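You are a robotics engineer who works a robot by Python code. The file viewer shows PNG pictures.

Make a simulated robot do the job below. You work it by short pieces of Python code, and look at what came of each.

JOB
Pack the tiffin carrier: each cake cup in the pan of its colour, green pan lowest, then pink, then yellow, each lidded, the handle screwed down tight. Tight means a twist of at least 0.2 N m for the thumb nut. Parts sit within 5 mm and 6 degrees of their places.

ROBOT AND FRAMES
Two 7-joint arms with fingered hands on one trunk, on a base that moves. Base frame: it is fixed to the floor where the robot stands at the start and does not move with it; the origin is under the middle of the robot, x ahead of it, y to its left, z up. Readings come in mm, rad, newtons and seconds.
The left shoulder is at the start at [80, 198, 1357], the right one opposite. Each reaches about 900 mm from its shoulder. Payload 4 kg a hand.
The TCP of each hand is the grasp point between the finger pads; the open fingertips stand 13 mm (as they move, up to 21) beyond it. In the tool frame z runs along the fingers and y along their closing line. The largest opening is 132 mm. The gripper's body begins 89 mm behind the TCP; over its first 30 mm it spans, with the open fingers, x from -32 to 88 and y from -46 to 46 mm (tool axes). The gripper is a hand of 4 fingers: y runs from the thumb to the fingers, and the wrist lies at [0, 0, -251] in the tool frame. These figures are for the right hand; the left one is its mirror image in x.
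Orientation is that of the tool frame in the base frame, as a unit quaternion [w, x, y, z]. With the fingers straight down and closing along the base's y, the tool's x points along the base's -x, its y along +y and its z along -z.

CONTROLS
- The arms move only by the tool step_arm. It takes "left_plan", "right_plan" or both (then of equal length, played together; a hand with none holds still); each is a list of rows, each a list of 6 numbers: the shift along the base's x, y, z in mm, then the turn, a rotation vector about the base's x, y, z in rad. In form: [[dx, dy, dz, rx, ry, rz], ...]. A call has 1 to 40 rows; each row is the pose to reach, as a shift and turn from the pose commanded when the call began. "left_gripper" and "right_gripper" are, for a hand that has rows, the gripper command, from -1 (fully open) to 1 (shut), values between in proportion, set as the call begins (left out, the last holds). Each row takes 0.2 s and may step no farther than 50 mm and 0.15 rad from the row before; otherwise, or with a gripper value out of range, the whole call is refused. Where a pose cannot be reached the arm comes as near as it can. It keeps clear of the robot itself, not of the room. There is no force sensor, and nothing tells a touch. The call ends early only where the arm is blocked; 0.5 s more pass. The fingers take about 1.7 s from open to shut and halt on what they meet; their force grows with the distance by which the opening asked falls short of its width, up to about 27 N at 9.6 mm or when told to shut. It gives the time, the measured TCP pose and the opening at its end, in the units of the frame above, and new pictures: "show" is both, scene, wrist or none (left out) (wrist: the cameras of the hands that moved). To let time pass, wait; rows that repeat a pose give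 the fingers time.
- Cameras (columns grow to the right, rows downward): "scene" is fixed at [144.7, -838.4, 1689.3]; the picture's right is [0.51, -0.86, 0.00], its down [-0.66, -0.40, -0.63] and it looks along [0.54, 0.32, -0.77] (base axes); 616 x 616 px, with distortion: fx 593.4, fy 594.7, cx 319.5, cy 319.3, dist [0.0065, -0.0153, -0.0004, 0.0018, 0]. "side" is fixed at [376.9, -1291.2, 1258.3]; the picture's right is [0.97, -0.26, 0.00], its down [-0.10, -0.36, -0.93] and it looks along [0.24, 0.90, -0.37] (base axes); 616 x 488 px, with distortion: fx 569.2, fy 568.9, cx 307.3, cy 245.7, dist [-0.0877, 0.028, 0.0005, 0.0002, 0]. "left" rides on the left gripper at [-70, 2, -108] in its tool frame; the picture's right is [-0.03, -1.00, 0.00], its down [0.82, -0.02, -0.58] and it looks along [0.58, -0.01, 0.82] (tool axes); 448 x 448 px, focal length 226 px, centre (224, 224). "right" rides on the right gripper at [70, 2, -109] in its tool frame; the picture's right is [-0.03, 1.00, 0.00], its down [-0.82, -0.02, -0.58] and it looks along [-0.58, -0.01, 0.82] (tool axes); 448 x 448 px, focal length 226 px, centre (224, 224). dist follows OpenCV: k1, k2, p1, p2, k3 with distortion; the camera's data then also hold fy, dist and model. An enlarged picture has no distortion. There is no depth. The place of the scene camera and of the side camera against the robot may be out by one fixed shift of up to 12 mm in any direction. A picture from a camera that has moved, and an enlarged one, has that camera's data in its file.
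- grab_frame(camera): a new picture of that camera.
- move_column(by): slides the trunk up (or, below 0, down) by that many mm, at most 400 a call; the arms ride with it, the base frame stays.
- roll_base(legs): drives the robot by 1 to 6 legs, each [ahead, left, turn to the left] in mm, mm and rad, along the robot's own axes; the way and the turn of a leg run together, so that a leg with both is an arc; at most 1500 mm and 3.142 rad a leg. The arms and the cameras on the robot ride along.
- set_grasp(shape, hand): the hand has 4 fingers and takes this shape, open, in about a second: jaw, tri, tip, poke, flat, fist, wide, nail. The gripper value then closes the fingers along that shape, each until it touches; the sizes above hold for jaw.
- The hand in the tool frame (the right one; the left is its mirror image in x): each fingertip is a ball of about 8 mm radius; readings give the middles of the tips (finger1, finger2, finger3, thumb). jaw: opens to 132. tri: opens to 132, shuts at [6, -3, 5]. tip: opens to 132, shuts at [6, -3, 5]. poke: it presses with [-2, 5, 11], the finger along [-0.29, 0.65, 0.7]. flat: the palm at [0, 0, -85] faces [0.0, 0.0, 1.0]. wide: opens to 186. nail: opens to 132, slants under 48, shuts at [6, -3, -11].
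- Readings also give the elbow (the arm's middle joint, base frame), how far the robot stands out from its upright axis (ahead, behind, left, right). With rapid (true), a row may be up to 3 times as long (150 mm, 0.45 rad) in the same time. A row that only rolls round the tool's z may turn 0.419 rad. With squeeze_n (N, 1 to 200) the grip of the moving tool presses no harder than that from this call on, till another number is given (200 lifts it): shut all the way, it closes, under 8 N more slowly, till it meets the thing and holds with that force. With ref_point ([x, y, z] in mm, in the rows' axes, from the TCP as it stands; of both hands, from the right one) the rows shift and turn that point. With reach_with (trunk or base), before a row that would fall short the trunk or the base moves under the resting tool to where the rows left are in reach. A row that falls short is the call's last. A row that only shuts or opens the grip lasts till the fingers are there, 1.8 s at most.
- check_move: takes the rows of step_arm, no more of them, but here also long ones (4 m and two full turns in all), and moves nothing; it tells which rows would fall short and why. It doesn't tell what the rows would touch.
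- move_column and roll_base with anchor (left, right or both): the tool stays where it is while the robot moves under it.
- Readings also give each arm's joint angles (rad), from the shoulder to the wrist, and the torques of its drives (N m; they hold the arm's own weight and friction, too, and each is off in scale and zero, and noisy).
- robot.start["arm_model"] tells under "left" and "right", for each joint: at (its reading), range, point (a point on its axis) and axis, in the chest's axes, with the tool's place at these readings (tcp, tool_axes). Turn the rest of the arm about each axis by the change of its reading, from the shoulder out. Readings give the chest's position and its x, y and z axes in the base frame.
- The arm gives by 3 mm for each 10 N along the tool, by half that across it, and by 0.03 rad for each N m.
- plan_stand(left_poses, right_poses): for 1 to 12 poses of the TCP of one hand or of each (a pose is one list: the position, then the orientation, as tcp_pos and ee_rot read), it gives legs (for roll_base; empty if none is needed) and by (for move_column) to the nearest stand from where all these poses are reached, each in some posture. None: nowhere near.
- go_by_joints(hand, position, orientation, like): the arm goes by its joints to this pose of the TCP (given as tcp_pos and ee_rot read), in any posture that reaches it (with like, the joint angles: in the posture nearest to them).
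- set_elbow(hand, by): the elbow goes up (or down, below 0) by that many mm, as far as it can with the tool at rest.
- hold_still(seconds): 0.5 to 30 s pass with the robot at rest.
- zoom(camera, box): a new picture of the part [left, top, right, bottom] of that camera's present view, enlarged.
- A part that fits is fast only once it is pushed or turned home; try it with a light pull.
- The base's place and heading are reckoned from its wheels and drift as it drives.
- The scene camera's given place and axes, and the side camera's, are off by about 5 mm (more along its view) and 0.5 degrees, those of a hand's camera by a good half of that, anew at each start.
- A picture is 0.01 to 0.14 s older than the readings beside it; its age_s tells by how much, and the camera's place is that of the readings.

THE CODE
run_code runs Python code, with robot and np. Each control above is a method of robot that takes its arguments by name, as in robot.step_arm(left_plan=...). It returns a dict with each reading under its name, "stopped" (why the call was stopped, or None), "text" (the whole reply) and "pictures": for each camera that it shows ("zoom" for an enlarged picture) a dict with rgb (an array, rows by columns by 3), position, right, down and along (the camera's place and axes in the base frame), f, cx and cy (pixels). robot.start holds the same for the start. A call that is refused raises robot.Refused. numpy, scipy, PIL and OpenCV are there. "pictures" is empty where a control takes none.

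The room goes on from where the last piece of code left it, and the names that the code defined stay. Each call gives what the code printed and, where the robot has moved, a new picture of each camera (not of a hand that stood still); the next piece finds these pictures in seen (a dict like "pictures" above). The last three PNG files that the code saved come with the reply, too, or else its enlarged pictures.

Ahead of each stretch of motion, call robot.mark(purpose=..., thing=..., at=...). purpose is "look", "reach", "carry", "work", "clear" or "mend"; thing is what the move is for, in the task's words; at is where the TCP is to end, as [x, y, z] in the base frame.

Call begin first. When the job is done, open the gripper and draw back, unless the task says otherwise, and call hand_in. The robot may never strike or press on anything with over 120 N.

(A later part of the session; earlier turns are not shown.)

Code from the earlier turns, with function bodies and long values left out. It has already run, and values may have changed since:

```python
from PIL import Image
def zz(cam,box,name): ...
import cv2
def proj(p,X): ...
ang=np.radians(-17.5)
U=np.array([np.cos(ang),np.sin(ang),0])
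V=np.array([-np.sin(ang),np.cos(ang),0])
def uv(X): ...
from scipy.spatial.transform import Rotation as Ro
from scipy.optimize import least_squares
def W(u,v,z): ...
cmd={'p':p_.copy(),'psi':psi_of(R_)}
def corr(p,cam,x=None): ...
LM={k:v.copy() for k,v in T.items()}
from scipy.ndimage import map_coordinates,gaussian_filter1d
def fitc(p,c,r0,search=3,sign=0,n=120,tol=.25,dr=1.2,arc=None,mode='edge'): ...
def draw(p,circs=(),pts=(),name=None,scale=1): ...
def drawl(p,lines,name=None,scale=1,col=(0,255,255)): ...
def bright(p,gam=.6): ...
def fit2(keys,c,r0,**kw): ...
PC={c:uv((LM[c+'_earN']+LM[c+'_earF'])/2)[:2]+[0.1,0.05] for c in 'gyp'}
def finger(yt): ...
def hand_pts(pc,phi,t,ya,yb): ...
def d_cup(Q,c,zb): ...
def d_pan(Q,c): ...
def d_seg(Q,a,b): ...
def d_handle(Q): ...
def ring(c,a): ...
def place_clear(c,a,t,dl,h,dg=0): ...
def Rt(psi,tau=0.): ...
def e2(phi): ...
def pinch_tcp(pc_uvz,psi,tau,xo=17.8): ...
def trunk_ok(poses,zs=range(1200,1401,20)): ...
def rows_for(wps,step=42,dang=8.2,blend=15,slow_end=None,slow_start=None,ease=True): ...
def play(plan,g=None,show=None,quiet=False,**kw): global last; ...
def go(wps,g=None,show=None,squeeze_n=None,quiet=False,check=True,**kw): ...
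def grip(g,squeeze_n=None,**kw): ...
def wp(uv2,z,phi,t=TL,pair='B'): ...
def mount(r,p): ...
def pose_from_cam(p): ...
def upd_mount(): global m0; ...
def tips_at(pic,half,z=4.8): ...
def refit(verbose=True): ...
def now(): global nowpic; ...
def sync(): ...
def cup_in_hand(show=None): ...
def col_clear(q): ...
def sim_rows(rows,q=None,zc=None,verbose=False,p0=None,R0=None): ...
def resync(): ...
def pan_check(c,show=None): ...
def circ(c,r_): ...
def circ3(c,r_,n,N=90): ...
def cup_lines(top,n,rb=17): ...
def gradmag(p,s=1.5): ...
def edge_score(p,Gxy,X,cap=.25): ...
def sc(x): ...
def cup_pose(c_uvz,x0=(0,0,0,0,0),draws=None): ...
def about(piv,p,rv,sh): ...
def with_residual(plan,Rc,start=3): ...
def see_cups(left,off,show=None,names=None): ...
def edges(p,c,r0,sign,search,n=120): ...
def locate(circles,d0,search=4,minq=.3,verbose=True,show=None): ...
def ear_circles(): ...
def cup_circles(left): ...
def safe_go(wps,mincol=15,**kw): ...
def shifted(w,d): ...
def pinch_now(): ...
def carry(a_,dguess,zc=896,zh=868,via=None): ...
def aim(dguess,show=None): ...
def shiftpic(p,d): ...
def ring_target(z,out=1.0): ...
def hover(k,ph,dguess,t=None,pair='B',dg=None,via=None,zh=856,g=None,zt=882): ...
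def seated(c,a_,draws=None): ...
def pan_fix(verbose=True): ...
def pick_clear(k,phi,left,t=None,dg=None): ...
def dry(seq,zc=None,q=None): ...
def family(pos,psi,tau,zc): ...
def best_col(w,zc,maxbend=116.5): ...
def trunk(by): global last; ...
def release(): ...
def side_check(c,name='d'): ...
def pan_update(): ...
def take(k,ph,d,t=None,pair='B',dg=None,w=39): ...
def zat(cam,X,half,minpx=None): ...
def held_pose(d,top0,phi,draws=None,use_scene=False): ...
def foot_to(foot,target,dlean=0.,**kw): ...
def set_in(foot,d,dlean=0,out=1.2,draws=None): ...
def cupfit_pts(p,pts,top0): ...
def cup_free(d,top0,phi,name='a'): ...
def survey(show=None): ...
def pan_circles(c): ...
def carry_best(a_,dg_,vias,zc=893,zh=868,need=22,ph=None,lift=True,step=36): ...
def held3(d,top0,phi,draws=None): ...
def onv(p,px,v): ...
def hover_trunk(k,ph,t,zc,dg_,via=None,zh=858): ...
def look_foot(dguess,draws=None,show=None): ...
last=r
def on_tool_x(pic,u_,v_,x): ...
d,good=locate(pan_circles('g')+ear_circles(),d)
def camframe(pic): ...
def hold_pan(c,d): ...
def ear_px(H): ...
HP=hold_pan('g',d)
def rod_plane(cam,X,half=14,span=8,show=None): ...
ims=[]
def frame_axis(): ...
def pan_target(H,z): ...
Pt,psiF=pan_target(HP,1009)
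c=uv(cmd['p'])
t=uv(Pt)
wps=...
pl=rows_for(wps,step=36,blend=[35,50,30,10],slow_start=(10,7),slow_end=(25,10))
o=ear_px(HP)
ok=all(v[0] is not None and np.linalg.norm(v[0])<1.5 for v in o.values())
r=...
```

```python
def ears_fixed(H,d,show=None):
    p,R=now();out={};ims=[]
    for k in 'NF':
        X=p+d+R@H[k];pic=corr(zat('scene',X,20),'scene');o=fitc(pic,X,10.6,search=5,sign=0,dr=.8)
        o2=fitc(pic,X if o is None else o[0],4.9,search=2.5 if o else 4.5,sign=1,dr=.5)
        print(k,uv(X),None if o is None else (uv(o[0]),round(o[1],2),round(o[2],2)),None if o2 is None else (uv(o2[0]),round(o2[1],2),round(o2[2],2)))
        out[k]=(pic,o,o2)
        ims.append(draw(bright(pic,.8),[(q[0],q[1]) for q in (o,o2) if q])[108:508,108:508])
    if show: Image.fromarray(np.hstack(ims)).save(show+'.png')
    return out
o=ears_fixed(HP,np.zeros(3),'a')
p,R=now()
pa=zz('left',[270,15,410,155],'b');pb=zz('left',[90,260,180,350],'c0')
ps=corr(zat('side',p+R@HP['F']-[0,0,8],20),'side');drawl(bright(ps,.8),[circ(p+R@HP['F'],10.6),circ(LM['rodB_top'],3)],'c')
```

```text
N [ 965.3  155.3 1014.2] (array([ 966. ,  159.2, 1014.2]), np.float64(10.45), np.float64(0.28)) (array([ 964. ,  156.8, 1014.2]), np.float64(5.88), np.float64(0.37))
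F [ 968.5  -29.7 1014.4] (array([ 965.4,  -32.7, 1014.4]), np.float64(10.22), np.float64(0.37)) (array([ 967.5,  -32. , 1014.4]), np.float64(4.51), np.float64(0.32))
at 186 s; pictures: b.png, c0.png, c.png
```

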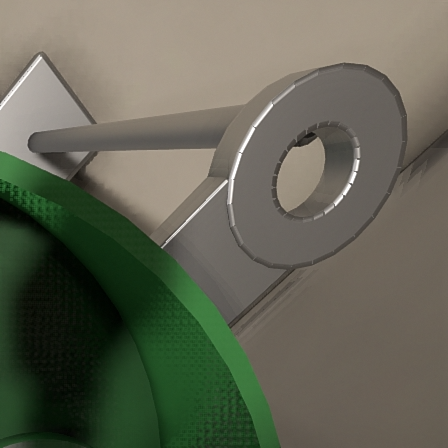

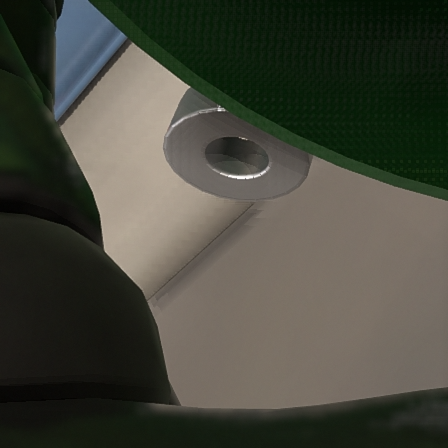

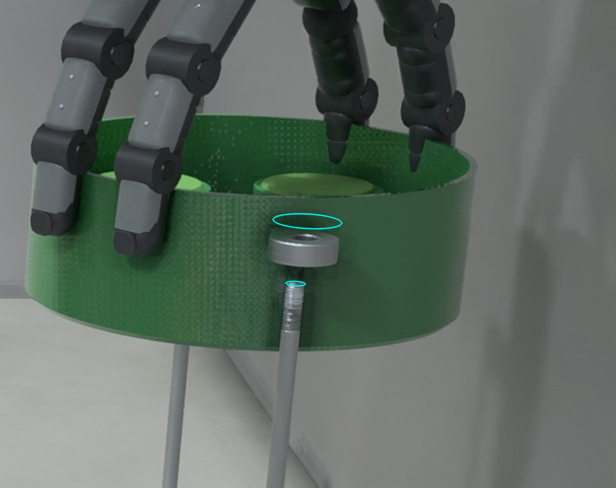

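```python
def pan_model(C,Rp):
    """Rp: pan axes (x toward ear N); C: rim centre"""
    th=np.linspace(0,2*np.pi,120);cs=np.c_[np.cos(th),np.sin(th),0*th]
    L={'rimo':74*cs,'rimi':71.5*cs,'bot':74*cs+[0,0,-50.8]}
    for k,s in (('N',1),('F',-1)):
        L['eye'+k]=10.6*cs+[s*92.5,0,-9];L['hole'+k]=5*cs+[s*92.5,0,-9];L['eyeb'+k]=10.6*cs+[s*92.5,0,-17]
    return {k:C+v@Rp.T for k,v in L.items()}
def pan_from_hand(H,p,R):
    x=R@(H['N']-H['F']);x/=np.linalg.norm(x);n=R@H['n'];n-=x*(n@x);n/=np.linalg.norm(n)
    return p+R@((H['N']+H['F'])/2)+9*n,np.stack([x,np.cross(n,x),n],1)
C,Rp=pan_from_hand(HP,p,R);print(uv(C),uv(Rp[:,2]))
PS={c:corr(zat(c,C-[0,0,20],105),c) for c in ('scene','side')}
for c,n in (('scene','a'),('side','b')): drawl(bright(PS[c],.7),list(pan_model(C,Rp).values()),n,1.8)
```

```text
[ 967.    62.8 1023.3] [0. 0. 1.]
at 186 s; pictures: a.png, b.png
```

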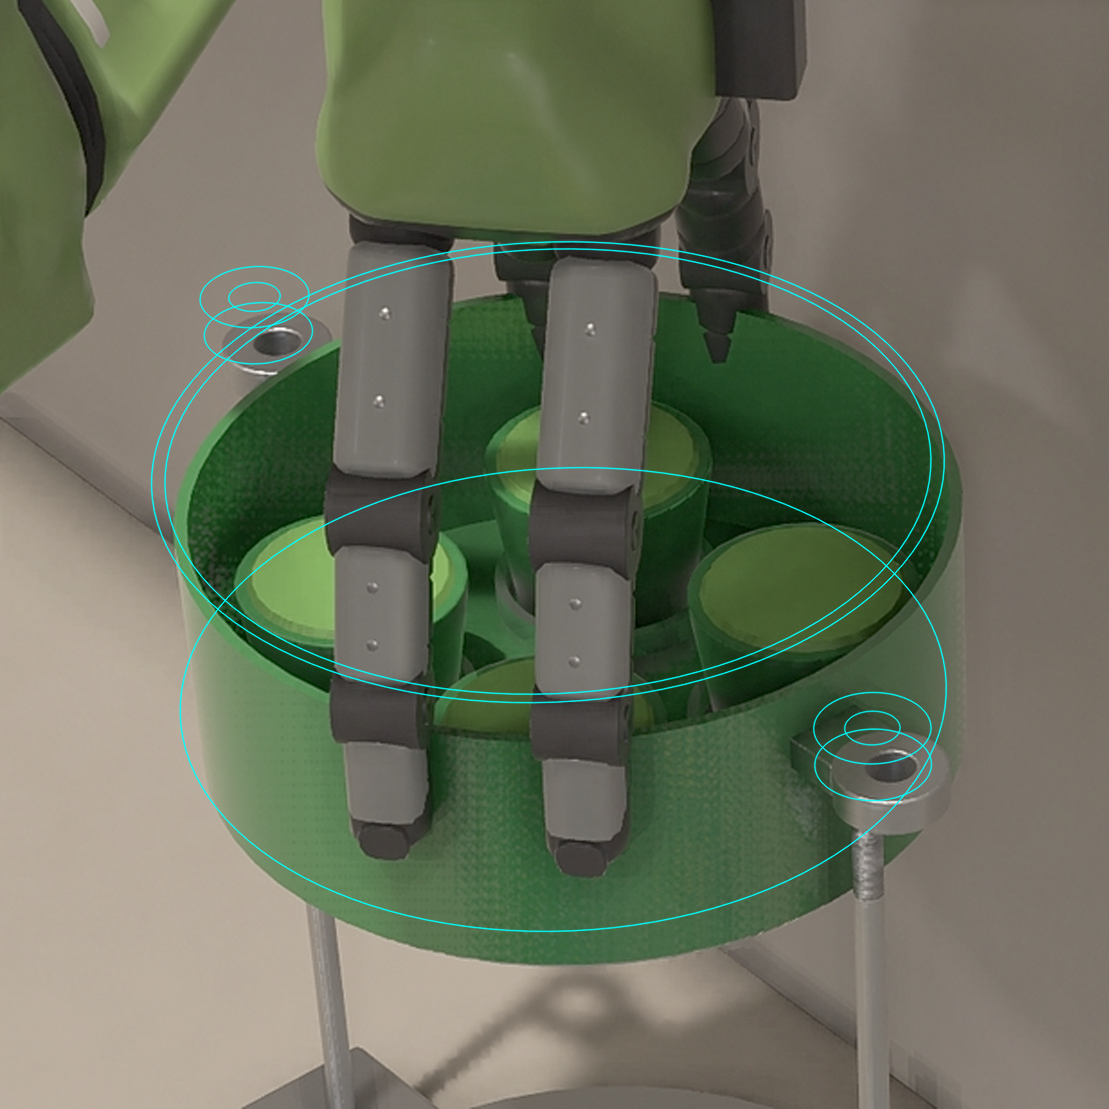

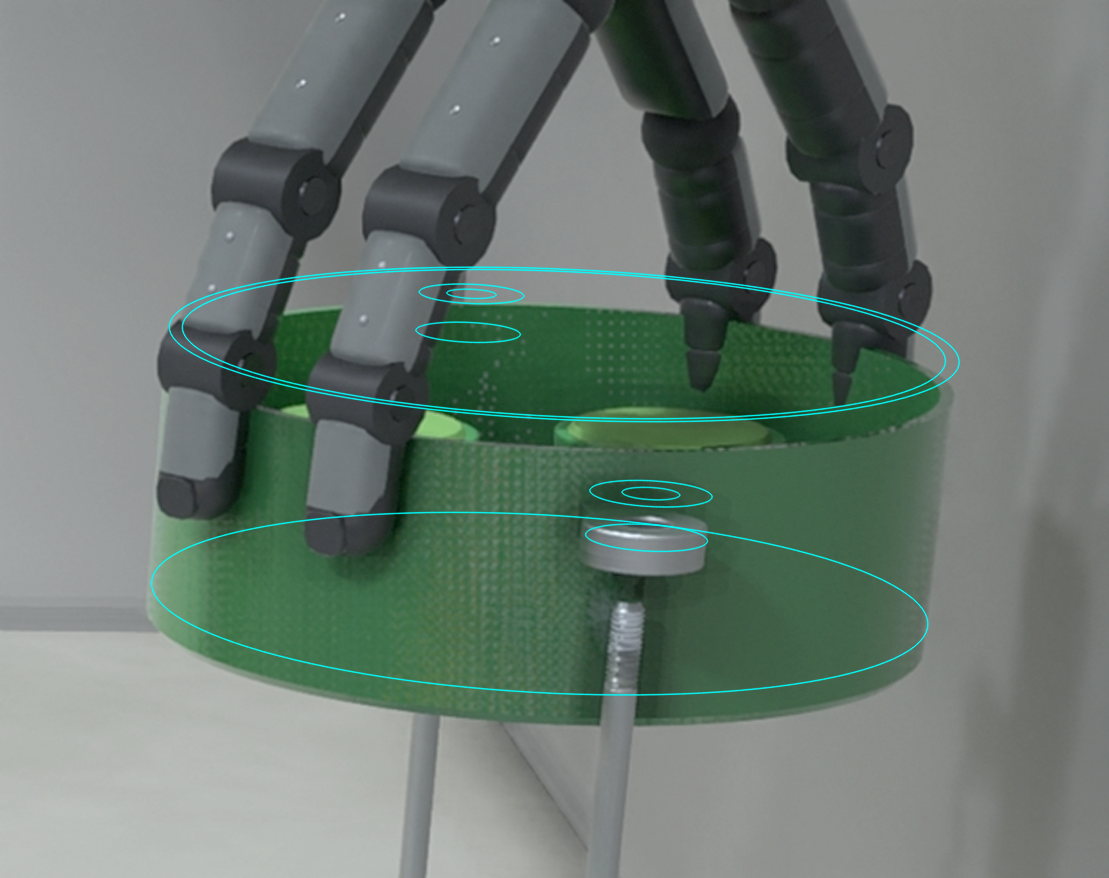

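```python
def logim(pic,s=1.0):
    if '_li' not in pic: pic['_li']=cv2.GaussianBlur(np.log(pic['rgb'].astype(np.float32)+12),(0,0),s)
    return pic['_li']
def snap(pic,X,rad,thr=.012):
    """nearest strong edge across each point of a projected curve; rad in px"""
    px=proj(pic,X);t=np.gradient(px,axis=0);t/=np.linalg.norm(t,axis=1)[:,None]+1e-9;nn=np.c_[-t[:,1],t[:,0]]
    s=np.arange(-rad-1,rad+1.01,.25);Q=px[:,None]+nn[:,None]*s[None,:,None];im=logim(pic)
    I=sum(np.stack([map_coordinates(im[:,:,k],[Q[...,1]+o*t[:,1:2]-.5,Q[...,0]+o*t[:,0:1]-.5],order=1,mode='nearest') for k in range(3)],-1) for o in (-1.5,0,1.5))/3
    g=np.linalg.norm(np.gradient(I,.25,axis=1),axis=2);gw_=g*np.exp(-.5*(s/(rad*.9))**2);j=gw_.argmax(1);h,w=im.shape[:2]
    ii=np.arange(len(j));ok=(j>1)&(j<len(s)-2)&(g[ii,j]>thr)&(px[:,0]>3)&(px[:,0]<w-3)&(px[:,1]>3)&(px[:,1]<h-3)
    return px+nn*s[j][:,None],nn,ok
def fit_model(curves,x0,pics,rads=(5,3,2,1.5),prior=None,verbose=True):
    """curves(x,pic) -> list of (points, visible); fits x to the picture edges"""
    x=np.array(x0,float)
    for rad in rads:
        data=[]
        for pic in pics:
            for i,(X,vis) in enumerate(curves(x,pic)):
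                q,nn,ok=snap(pic,X,rad);ok&=vis
                if ok.sum()>3: data.append((pic,i,q[ok],nn[ok],ok))
        def f(x):
            cache={id(pic):curves(x,pic) for pic in pics}
            out=[((proj(pic,cache[id(pic)][i][0][ok])-q)*nn).sum(1) for pic,i,q,nn,ok in data]
            if prior is not None: out.append(prior(x))
            return np.concatenate(out)
        s=least_squares(f,x,loss='cauchy',f_scale=max(.5,rad/4));x=s.x
    if verbose: print('  fit n',len(s.fun),'inl',(abs(s.fun)<.7).mean().round(2))
    return x
def show_model(curves,x,pic,name,scale=1.8,gam=.7):
    im=cv2.resize(bright(pic,gam)['rgb'],None,fx=scale,fy=scale,interpolation=cv2.INTER_CUBIC).copy()
    for X,vis in curves(x,pic):
        for q in (proj(pic,X[vis])*scale-.5): cv2.circle(im,(int(round(q[0]*16)),int(round(q[1]*16))),10,(0,255,255),-1,cv2.LINE_AA,4)
    if name: Image.fromarray(im).save(name+'.png')
    return im
def pan_pose(x):
    """x: u,v,z of the rim centre, heading of ear N (deg), tilts about u and v (deg)"""
    Rp=Ro.from_rotvec(np.radians(x[4]*U+x[5]*V)).as_matrix()@Ro.from_rotvec([0,0,np.radians(x[3])+ang]).as_matrix();return W(*x[:3]),Rp
def hidden_by_pan(Xl,ol):
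    t=np.linspace(.004,.25,60)[None,:,None];Q=Xl[:,None]+(ol-Xl)[:,None]*t
    return ((np.hypot(Q[...,0],Q[...,1])<73.9)&(Q[...,2]<0)&(Q[...,2]>-50.8)).any(1)
def pan_curves(x,pic):
    C,Rp=pan_pose(x);ol=Rp.T@(pic['position']-C);vd=ol[:2]/np.linalg.norm(ol[:2]);out=[]
    def cs(n): th=np.linspace(0,2*np.pi,n,endpoint=False);return np.c_[np.cos(th),np.sin(th),0*th]
    c=cs(160);f=c[:,:2]@vd
    out+=[(74*c,f<.2),(71.5*c,f>.2),(74*c+[0,0,-50.8],f>.15)]
    a=np.arccos(74/np.linalg.norm(ol[:2]));b=np.arctan2(vd[1],vd[0])
    for s in (1,-1): out.append((np.array([[74*np.cos(b+s*a),74*np.sin(b+s*a),z] for z in np.linspace(-47,-4,16)]),np.ones(16,bool)))
    c=cs(48);f=c[:,:2]@vd
    for s in (1,-1):
        for X,vis in ((10.6*c+[s*92.5,0,-9],(f<.1)&(s*c[:,0]>-.8)),(4.8*c+[s*92.5,0,-9],f>-2),(10.6*c+[s*92.5,0,-17],(f>.1)&(s*c[:,0]>-.8))): out.append((X,vis&~hidden_by_pan(X,ol)))
    return [(C+X@Rp.T,v) for X,v in out]
def ear_err(x):
    C,Rp=pan_pose(x);return np.array([uv(C+Rp@[s*92.5,0,-17]-LM[k]) for s,k in ((1,'rodA_top'),(-1,'rodB_top'))])
x=fit_model(pan_curves,[967.5,57,1018.3,91.1,0,0],list(PS.values()),rads=(6,4,3,2,1.5));print(x,ear_err(x))
show_model(pan_curves,x,PS['scene'],'a');show_model(pan_curves,x,PS['side'],'b');
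```

```text
fit n 736 inl 0.68
[ 965.9   55.9 1018.2   90.5   -1.1    0.4] [[ 2.  -5.2  5.2]
 [ 0.  -6.3  8.6]]
at 186 s; pictures: a.png, b.png
```

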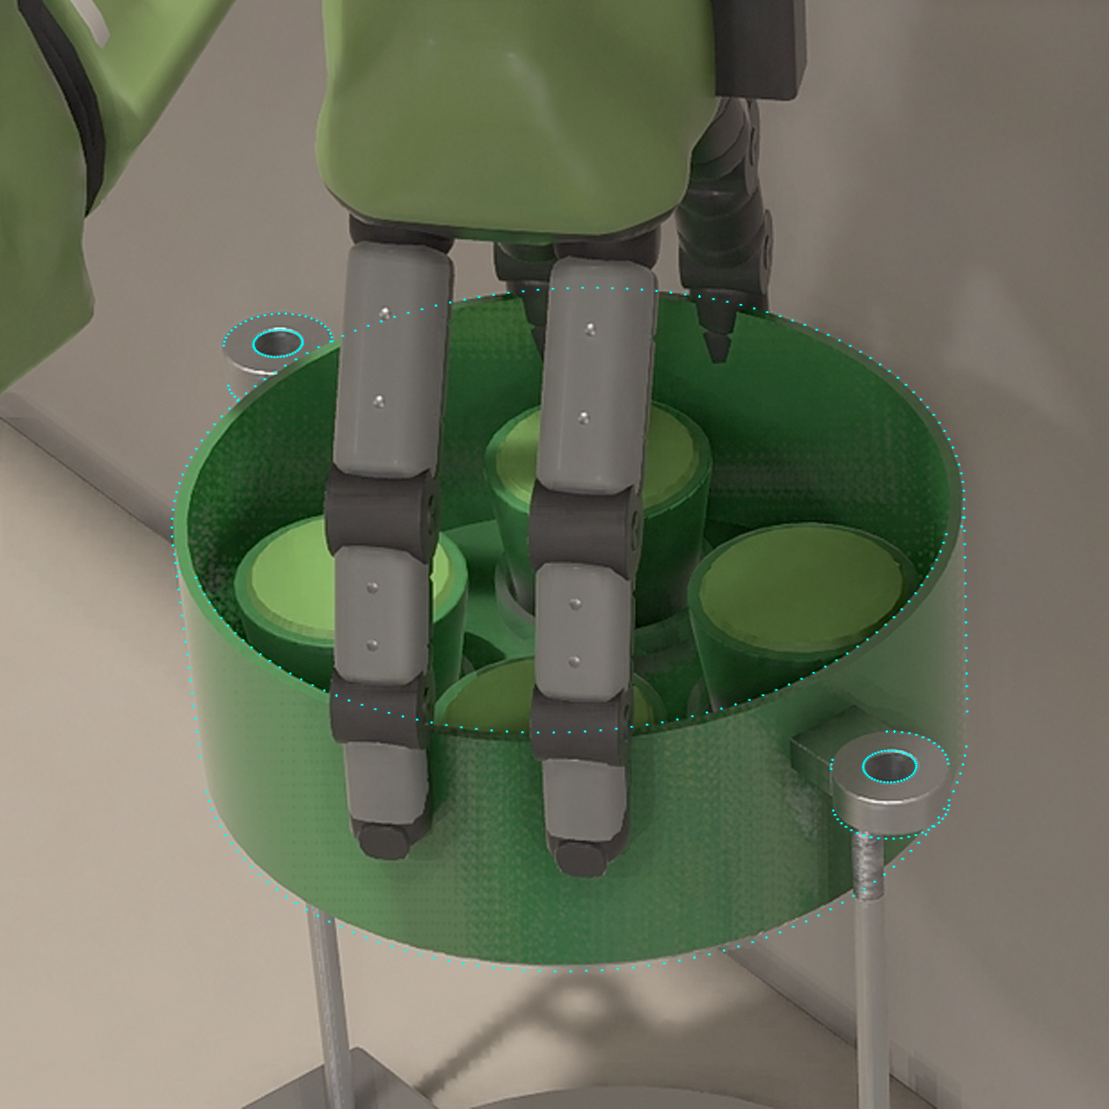

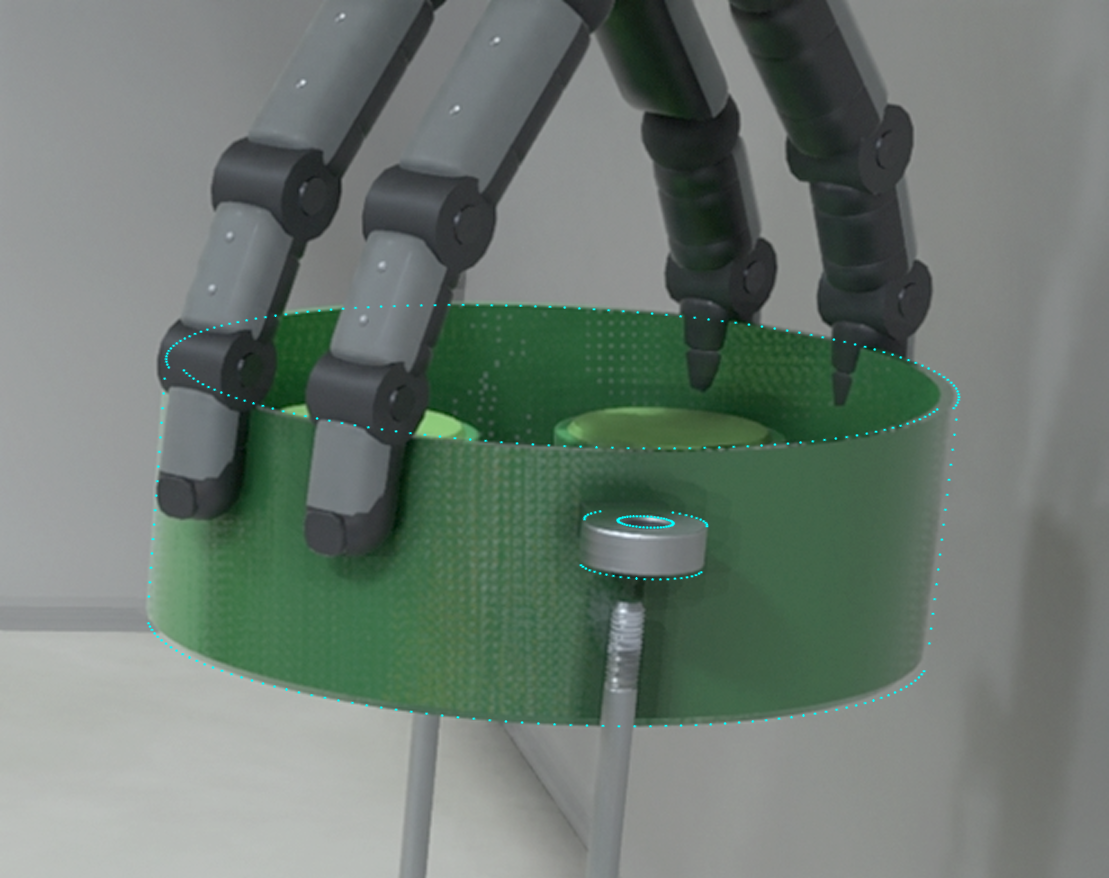

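```python
def pan_curves_hand(x,pic):
    C,Rp=pan_pose(x);ol=Rp.T@(pic['position']-C);out=[]
    def cs(n): th=np.linspace(0,2*np.pi,n,endpoint=False);return np.c_[np.cos(th),np.sin(th),0*th]
    c=cs(200);out+=[(73.8*c,c[:,0]>-2),(71.5*c,c[:,0]>-2)];c=cs(48)
    for s in (1,-1):
        for X,vis in ((10.5*c+[s*92.5,0,-9],(s*c[:,0]>-.8)),(4.8*c+[s*92.5,0,-9],c[:,0]>-2)): out.append((X,vis&~hidden_by_pan(X,ol)))
    return [(C+X@Rp.T,v) for X,v in out]
def rod_curves(P,pic,z0=816,z1=990,n=40,r_=2.95):
    v=P-pic['position'];s=np.cross(v,[0,0,1.]);s/=np.linalg.norm(s);zs=np.linspace(z0,z1,n)
    return [np.c_[np.tile((P+k*r_*s)[:2],(n,1)),zs] for k in (1,-1)]
def moved(pic,Rm,t):
    q=dict(pic);q['position']=Rm@pic['position']+t
    for k in ('right','down','along'): q[k]=Rm@pic[k]
    return q
p,R=now();C,Rp=pan_from_hand(HP,p,R)
hp=[corr(robot.zoom(camera='left',box=b)['pictures']['zoom'],'left') for b in ([270,15,410,155],[60,40,240,220],[90,190,230,330],[210,150,380,320])]
xh0=np.r_[uv(C),np.degrees(np.arctan2(*uv(Rp[:,0])[[1,0]])),np.degrees(-uv(Rp[:,2])[1]),np.degrees(uv(Rp[:,2])[0])]
xh=fit_model(pan_curves_hand,xh0,hp,rads=(6,4,3,2));print(xh0.round(2).tolist(),xh.round(2).tolist())
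Ch,Rh=pan_pose(xh);Cw,Rw=pan_pose(x);Rm=Rw@Rh.T;tm=Cw-Rm@Ch
print('hand: true less reported',uv(Rm@p+tm-p),np.degrees(uv(Ro.from_matrix(Rm).as_rotvec())))
q=moved(hp[0],Rm,tm)
show_model(lambda x_,pic:pan_curves_hand(x,pic)+[(X,np.ones(len(X),bool)) for X in rod_curves(LM['rodA_top'],pic,813,994)]+[(circ(LM['rodA_bot'],3),np.ones(90,bool)),(circ(LM['rodA_top'],2),np.ones(90,bool))],x,q,'a',2.2);
```

```text
fit n 564 inl 0.67
[966.96, 62.81, 1023.32, 90.99, -0.08, 0.1] [967.0, 62.48, 1022.67, 90.53, -0.38, 0.16]
hand: true less reported [-1.1 -6.7 -4.5] [-0.7  0.2 -0. ]
at 186 s; pictures: a.png
```

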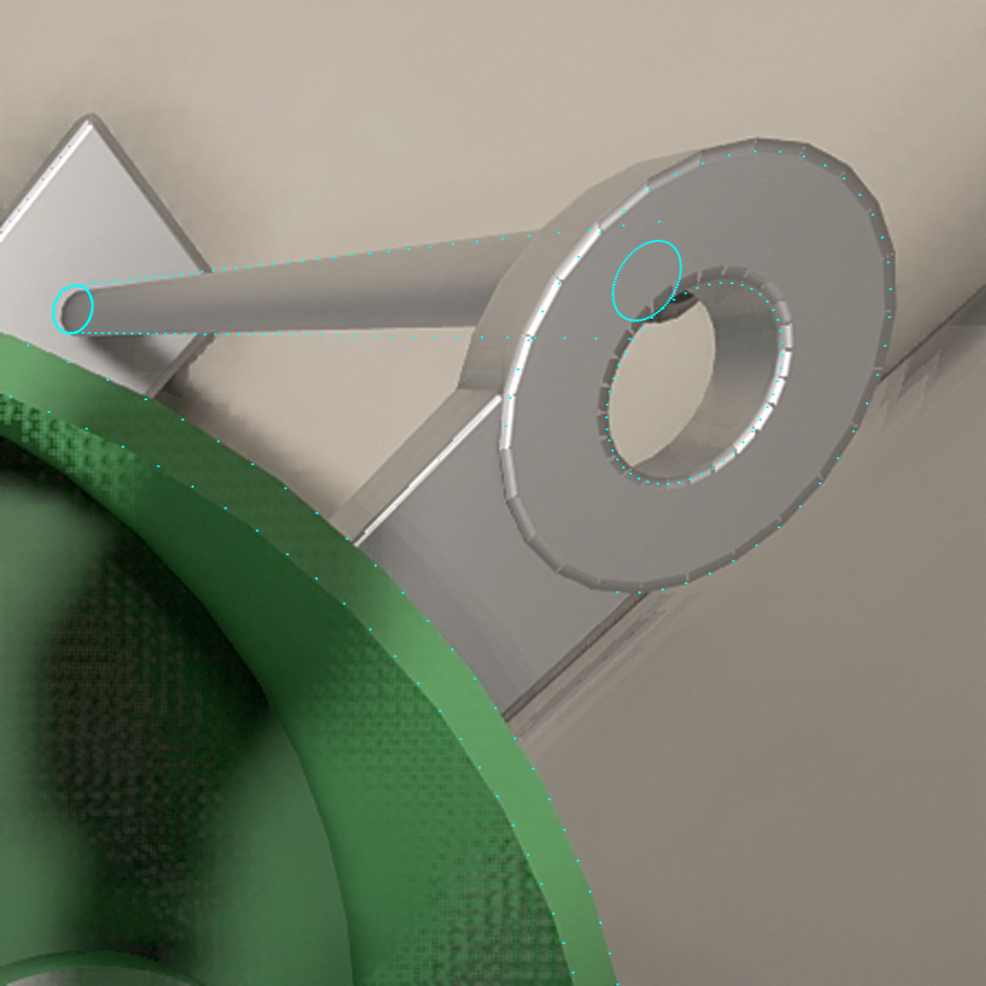

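```python
XT=np.zeros(3)   # small extra tilt of the hand, kept while at the frame
def nudge(sh,rv=(0,0,0),n=None,step=8,g=None,squeeze_n=None,quiet=False,prof=None):
    """sh in counter mm; rv in counter degrees (u,v tilt, z turn)"""
    global XT
    s=W(*sh);w=np.radians(W(*rv));n=n or max(1,int(np.ceil(np.linalg.norm(s)/step)))
    fs=np.arange(1,n+1)/n if prof is None else np.array(prof)
    rows=[[float(a) for a in (*(s*f),*(w*min(1,f*1.0)))] for f in fs]
    ex={} if squeeze_n is None else {'squeeze_n':squeeze_n}
    r=play((rows,np.r_[cmd['p']+s,cmd['psi']+rv[2],cmd['tau']]),g=g,quiet=quiet,**ex);XT=XT+W(rv[0],rv[1],0);e=sync()
    if not quiet: print('  servo',e)
    return r
def pan_now(x0,show=None,rads=(6,4,3,2,1.5)):
    global PS
    C,_=pan_pose(x0);PS={c:corr(zat(c,C-[0,0,20],105),c) for c in ('scene','side')}
    x=fit_model(pan_curves,x0,list(PS.values()),rads=rads);print('  pan',x.round(2).tolist(),'ears less rods',ear_err(x).round(1).tolist())
    if show:
        for c,n in zip(('scene','side'),show): show_model(pan_curves,x,PS[c],n,1.5)
    return x
def rodA_view(x,name):
    p,R=now();pic=corr(robot.zoom(camera='left',box=[280,15,420,155])['pictures']['zoom'],'left');Image.fromarray(cv2.resize(bright(pic,.7)['rgb'],None,fx=1.5,fy=1.5,interpolation=cv2.INTER_CUBIC)).save(name+'.png')
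e=ear_err(x);m=e.mean(0);yaw=frame_axis()-x[3];print(m,yaw)
nudge((-m[0],-m[1],2.3-m[2]),(-x[4]*.9,-x[5]*.9,yaw),n=2)
x=pan_now(np.r_[x[:3]+[-m[0],-m[1],2.3-m[2]],frame_axis(),0,0],'ab');rodA_view(x,'c')
```

```text
[ 1.  -5.8  6.9] 0.6226843395640032
t 187.3 n 2 uvz [ 964.6   67.2 1005.9] err [-0.5 -2.  -0.3] rot [ 1.  -0.6  0.1] w 144.4 chest 1367.2 None []
  servo [-0.7 -0.7 -1.6]
  fit n 729 inl 0.67
  pan [963.01, 59.88, 1014.36, 91.31, -0.31, -0.14] ears less rods [[-2.1, -1.0, 2.5], [-1.4, -2.1, 3.6]]
at 187 s; pictures: scene, left, side, a.png, b.png, c.png
```

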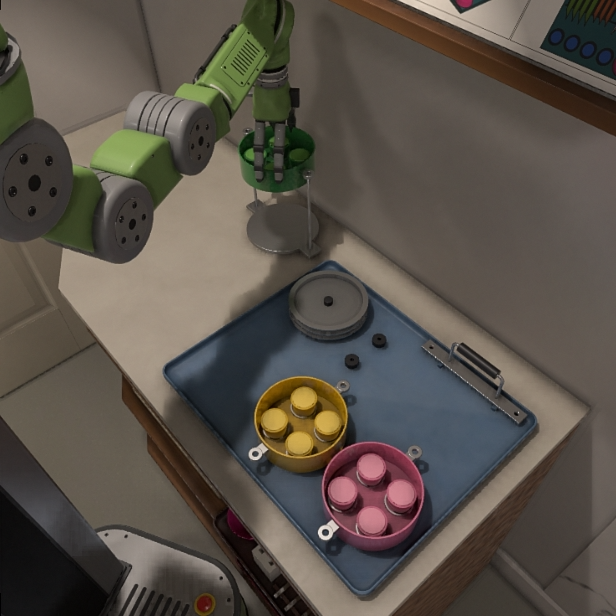

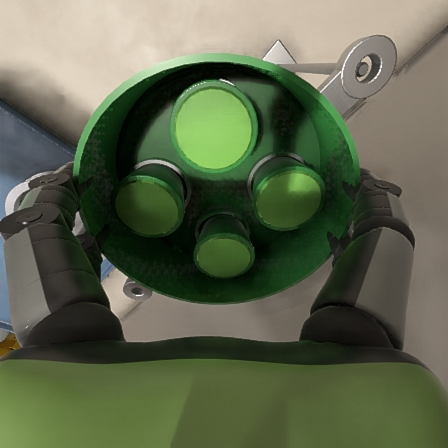

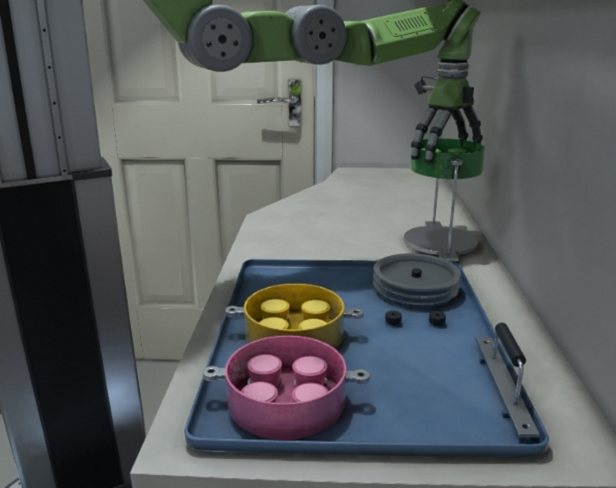

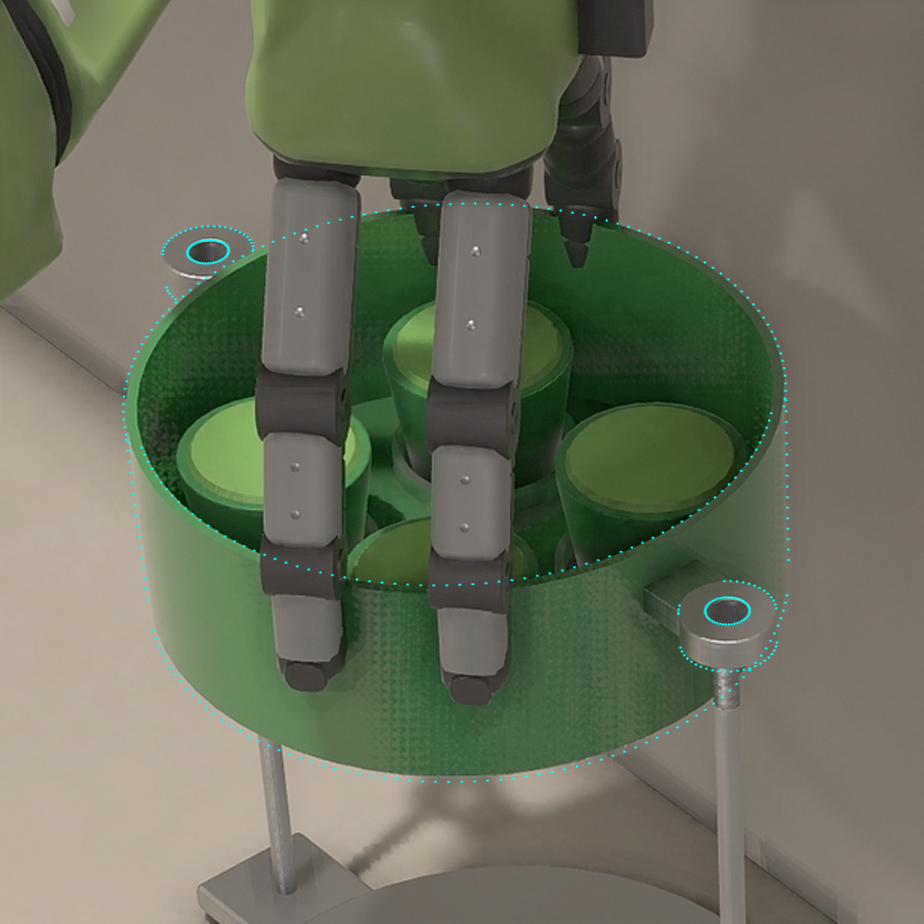

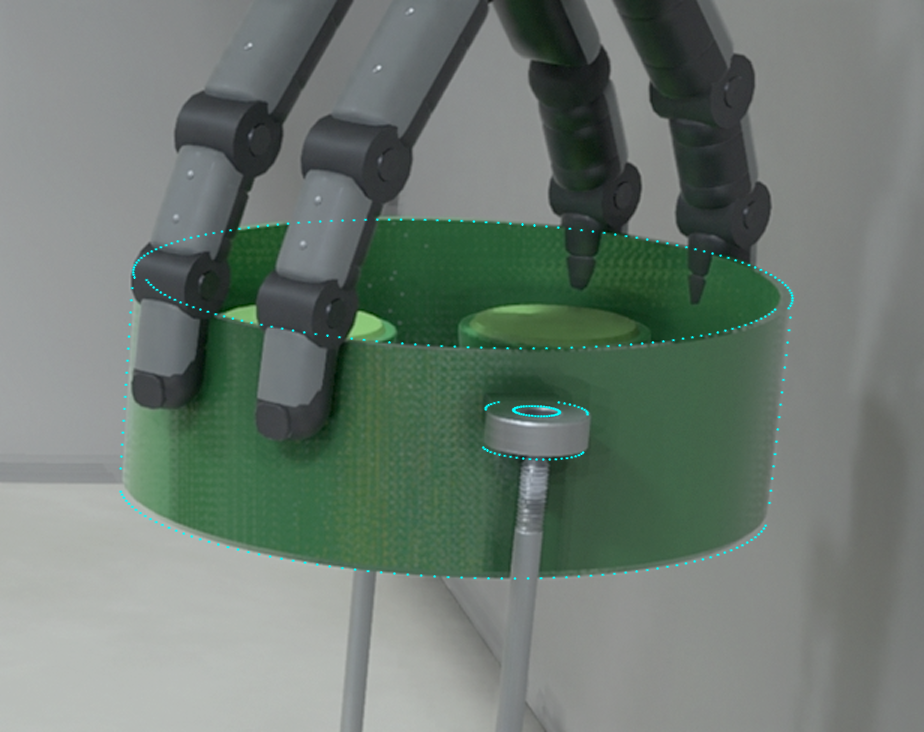

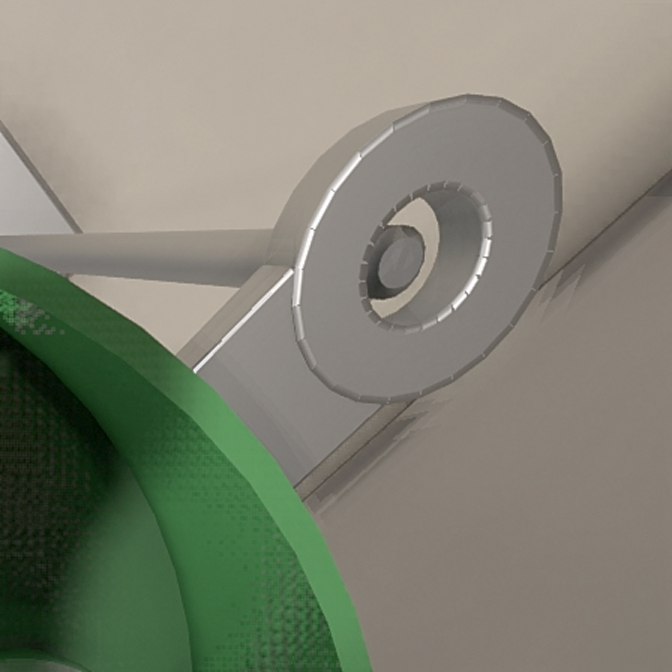

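```python
def shifts(pts,rv=(0,0,0),g=None,squeeze_n=None,quiet=False):
    """rows given as counter-frame shifts; the small turn rv is made in the first row"""
    global XT
    w=np.radians(W(*rv));rows=[[float(a) for a in (*W(*s),*w)] for s in pts]
    ex={} if squeeze_n is None else {'squeeze_n':squeeze_n}
    r=play((rows,np.r_[cmd['p']+W(*pts[-1]),cmd['psi']+rv[2],cmd['tau']]),g=g,quiet=quiet,**ex);XT=XT+W(rv[0],rv[1],0);e=sync()
    if not quiet: print('  servo',e,r['left_joint torques'])
    return r
m=ear_err(x).mean(0)
shifts([(-m[0],-m[1],z) for z in (-.5,-2,-5,-9,-14)],(0.2,0.1,-0.15))
x=pan_now(np.r_[x[:3]+[-m[0],-m[1],-14],frame_axis(),0,0],'ab');rodA_view(x,'c');print(ear_px(HP))
```

```text
t 188.8 n 5 uvz [968.4  70.5 991.7] err [2.2 0.4 1.2] rot [ 1.8 -0.5  0.3] w 144.4 chest 1367.2 None []
  servo [ 1.8  2.1 -1.2] [0.58, 20.33, 13.0, 8.09, 0.0, -0.07, 0.09]
  fit n 723 inl 0.66
  pan [965.87, 62.6, 1000.59, 91.16, 0.34, 0.17] ears less rods [[0.9, 1.9, -10.2], [1.1, 0.8, -11.3]]
{'N': (array([ 0.5,  0.7, -0. ]), (np.float64(5.01), np.float64(0.88))), 'F': (array([ 0.1,  0.5, -0. ]), (np.float64(4.37), np.float64(0.73)))}
at 189 s; pictures: scene, left, side, a.png, b.png, c.png
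```

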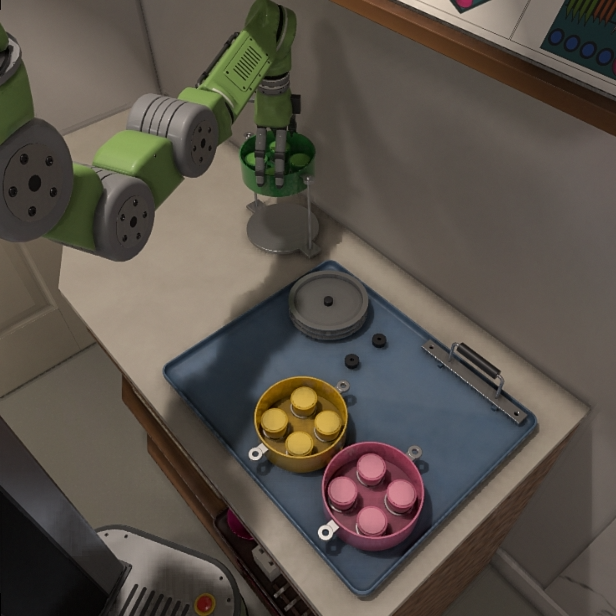

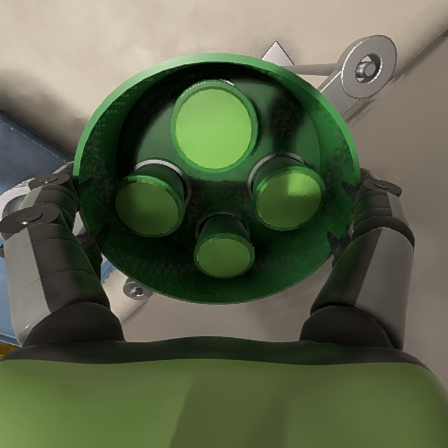

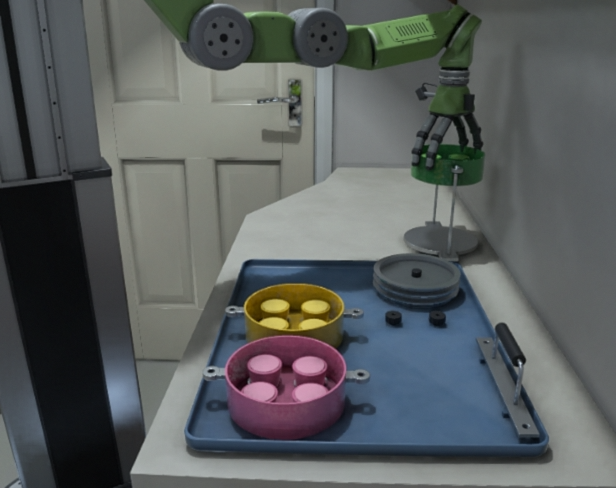

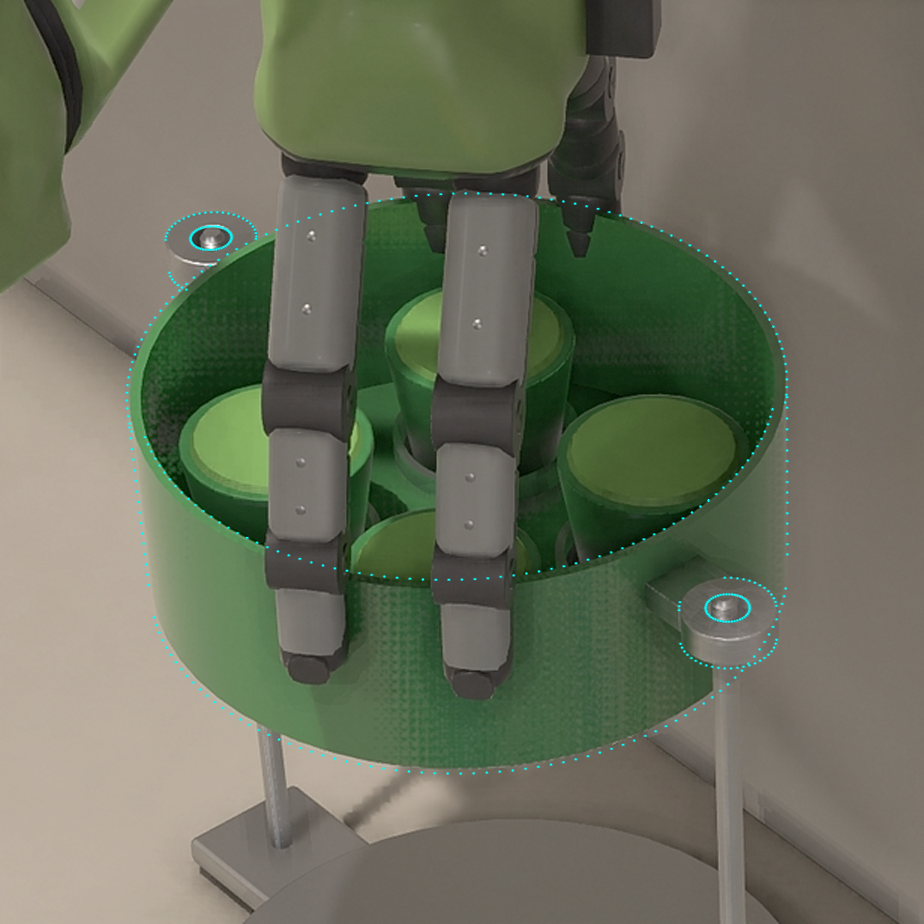

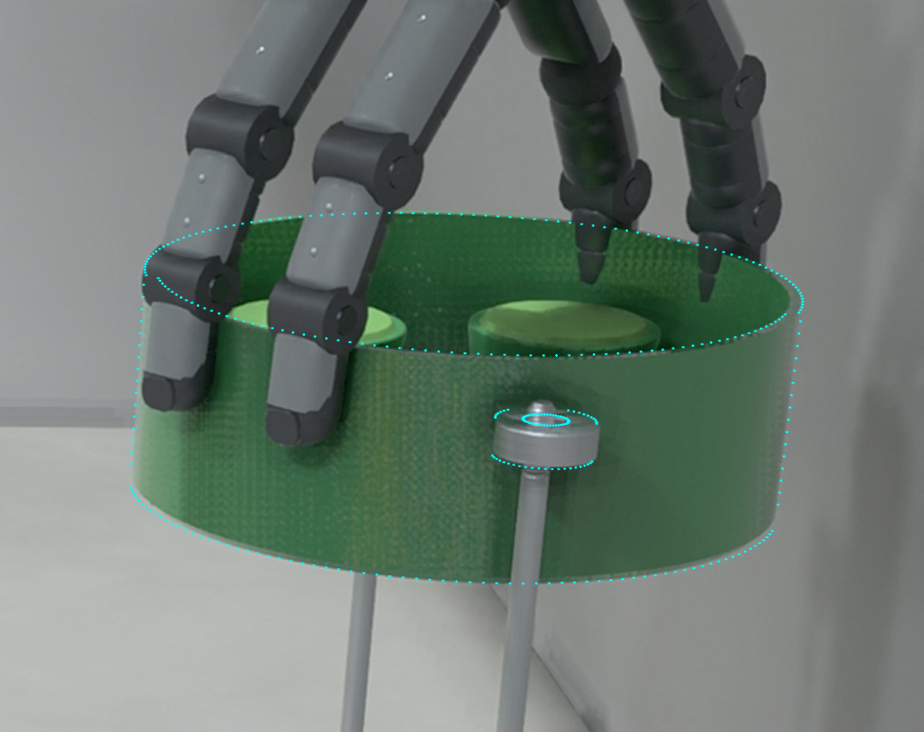

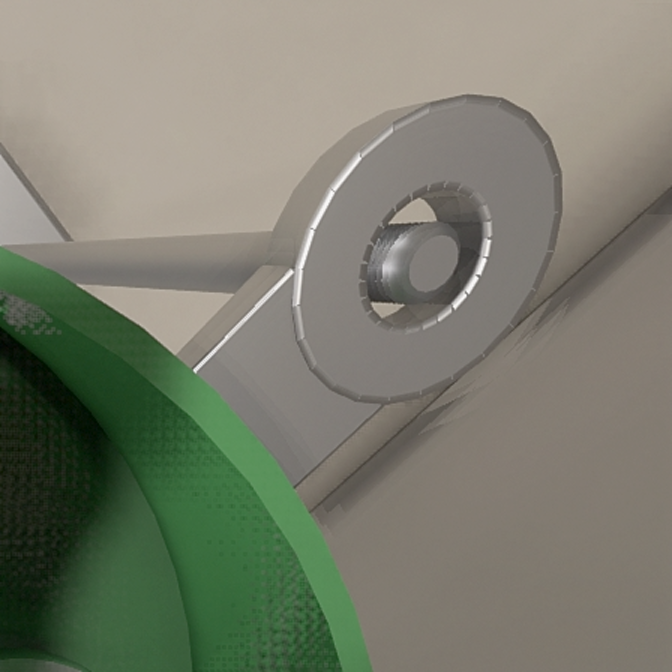

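```python
dz=863.4+8-x[2];trunk(dz)
x=pan_now(np.r_[x[:3]+[0,0,dz],frame_axis(),0,0],'ab');print(ear_px(HP),last['left_joint torques'],last['time_s'])
def rods_moved():
    out=[]
    for k in ('rodA','rodB'):
        X=LM[k+'_top']-[0,0,28];o=[rod_plane(c,X) for c in ('scene','side')];out.append([(round(float(q[0]),1),round(float(q[3]),2)) for q in o])
    print('  rods',out)
rods_moved()
```

```text
trunk 1240.9 None [  -1.3   -1.6 -127.3] [-647.0, 193.0]
  fit n 733 inl 0.59
  pan [965.08, 61.56, 873.01, 91.27, 0.03, -0.66] ears less rods [[0.2, 0.7, -138.3], [0.7, -0.4, -138.3]]
{'N': (array([ 0.4, -0. , -0. ]), (np.float64(5.1), np.float64(0.72))), 'F': (array([-0.9,  0.5,  0. ]), (np.float64(4.6), np.float64(0.85)))} [0.9, 21.24, 13.45, 7.96, -0.05, -0.03, 0.1] 190.9
  rods [[(0.9, 0.03), (-1.6, 0.0)], [(-0.3, 0.05), (-0.2, 0.1)]]
at 191 s; pictures: scene, right, left, side, a.png, b.png
```

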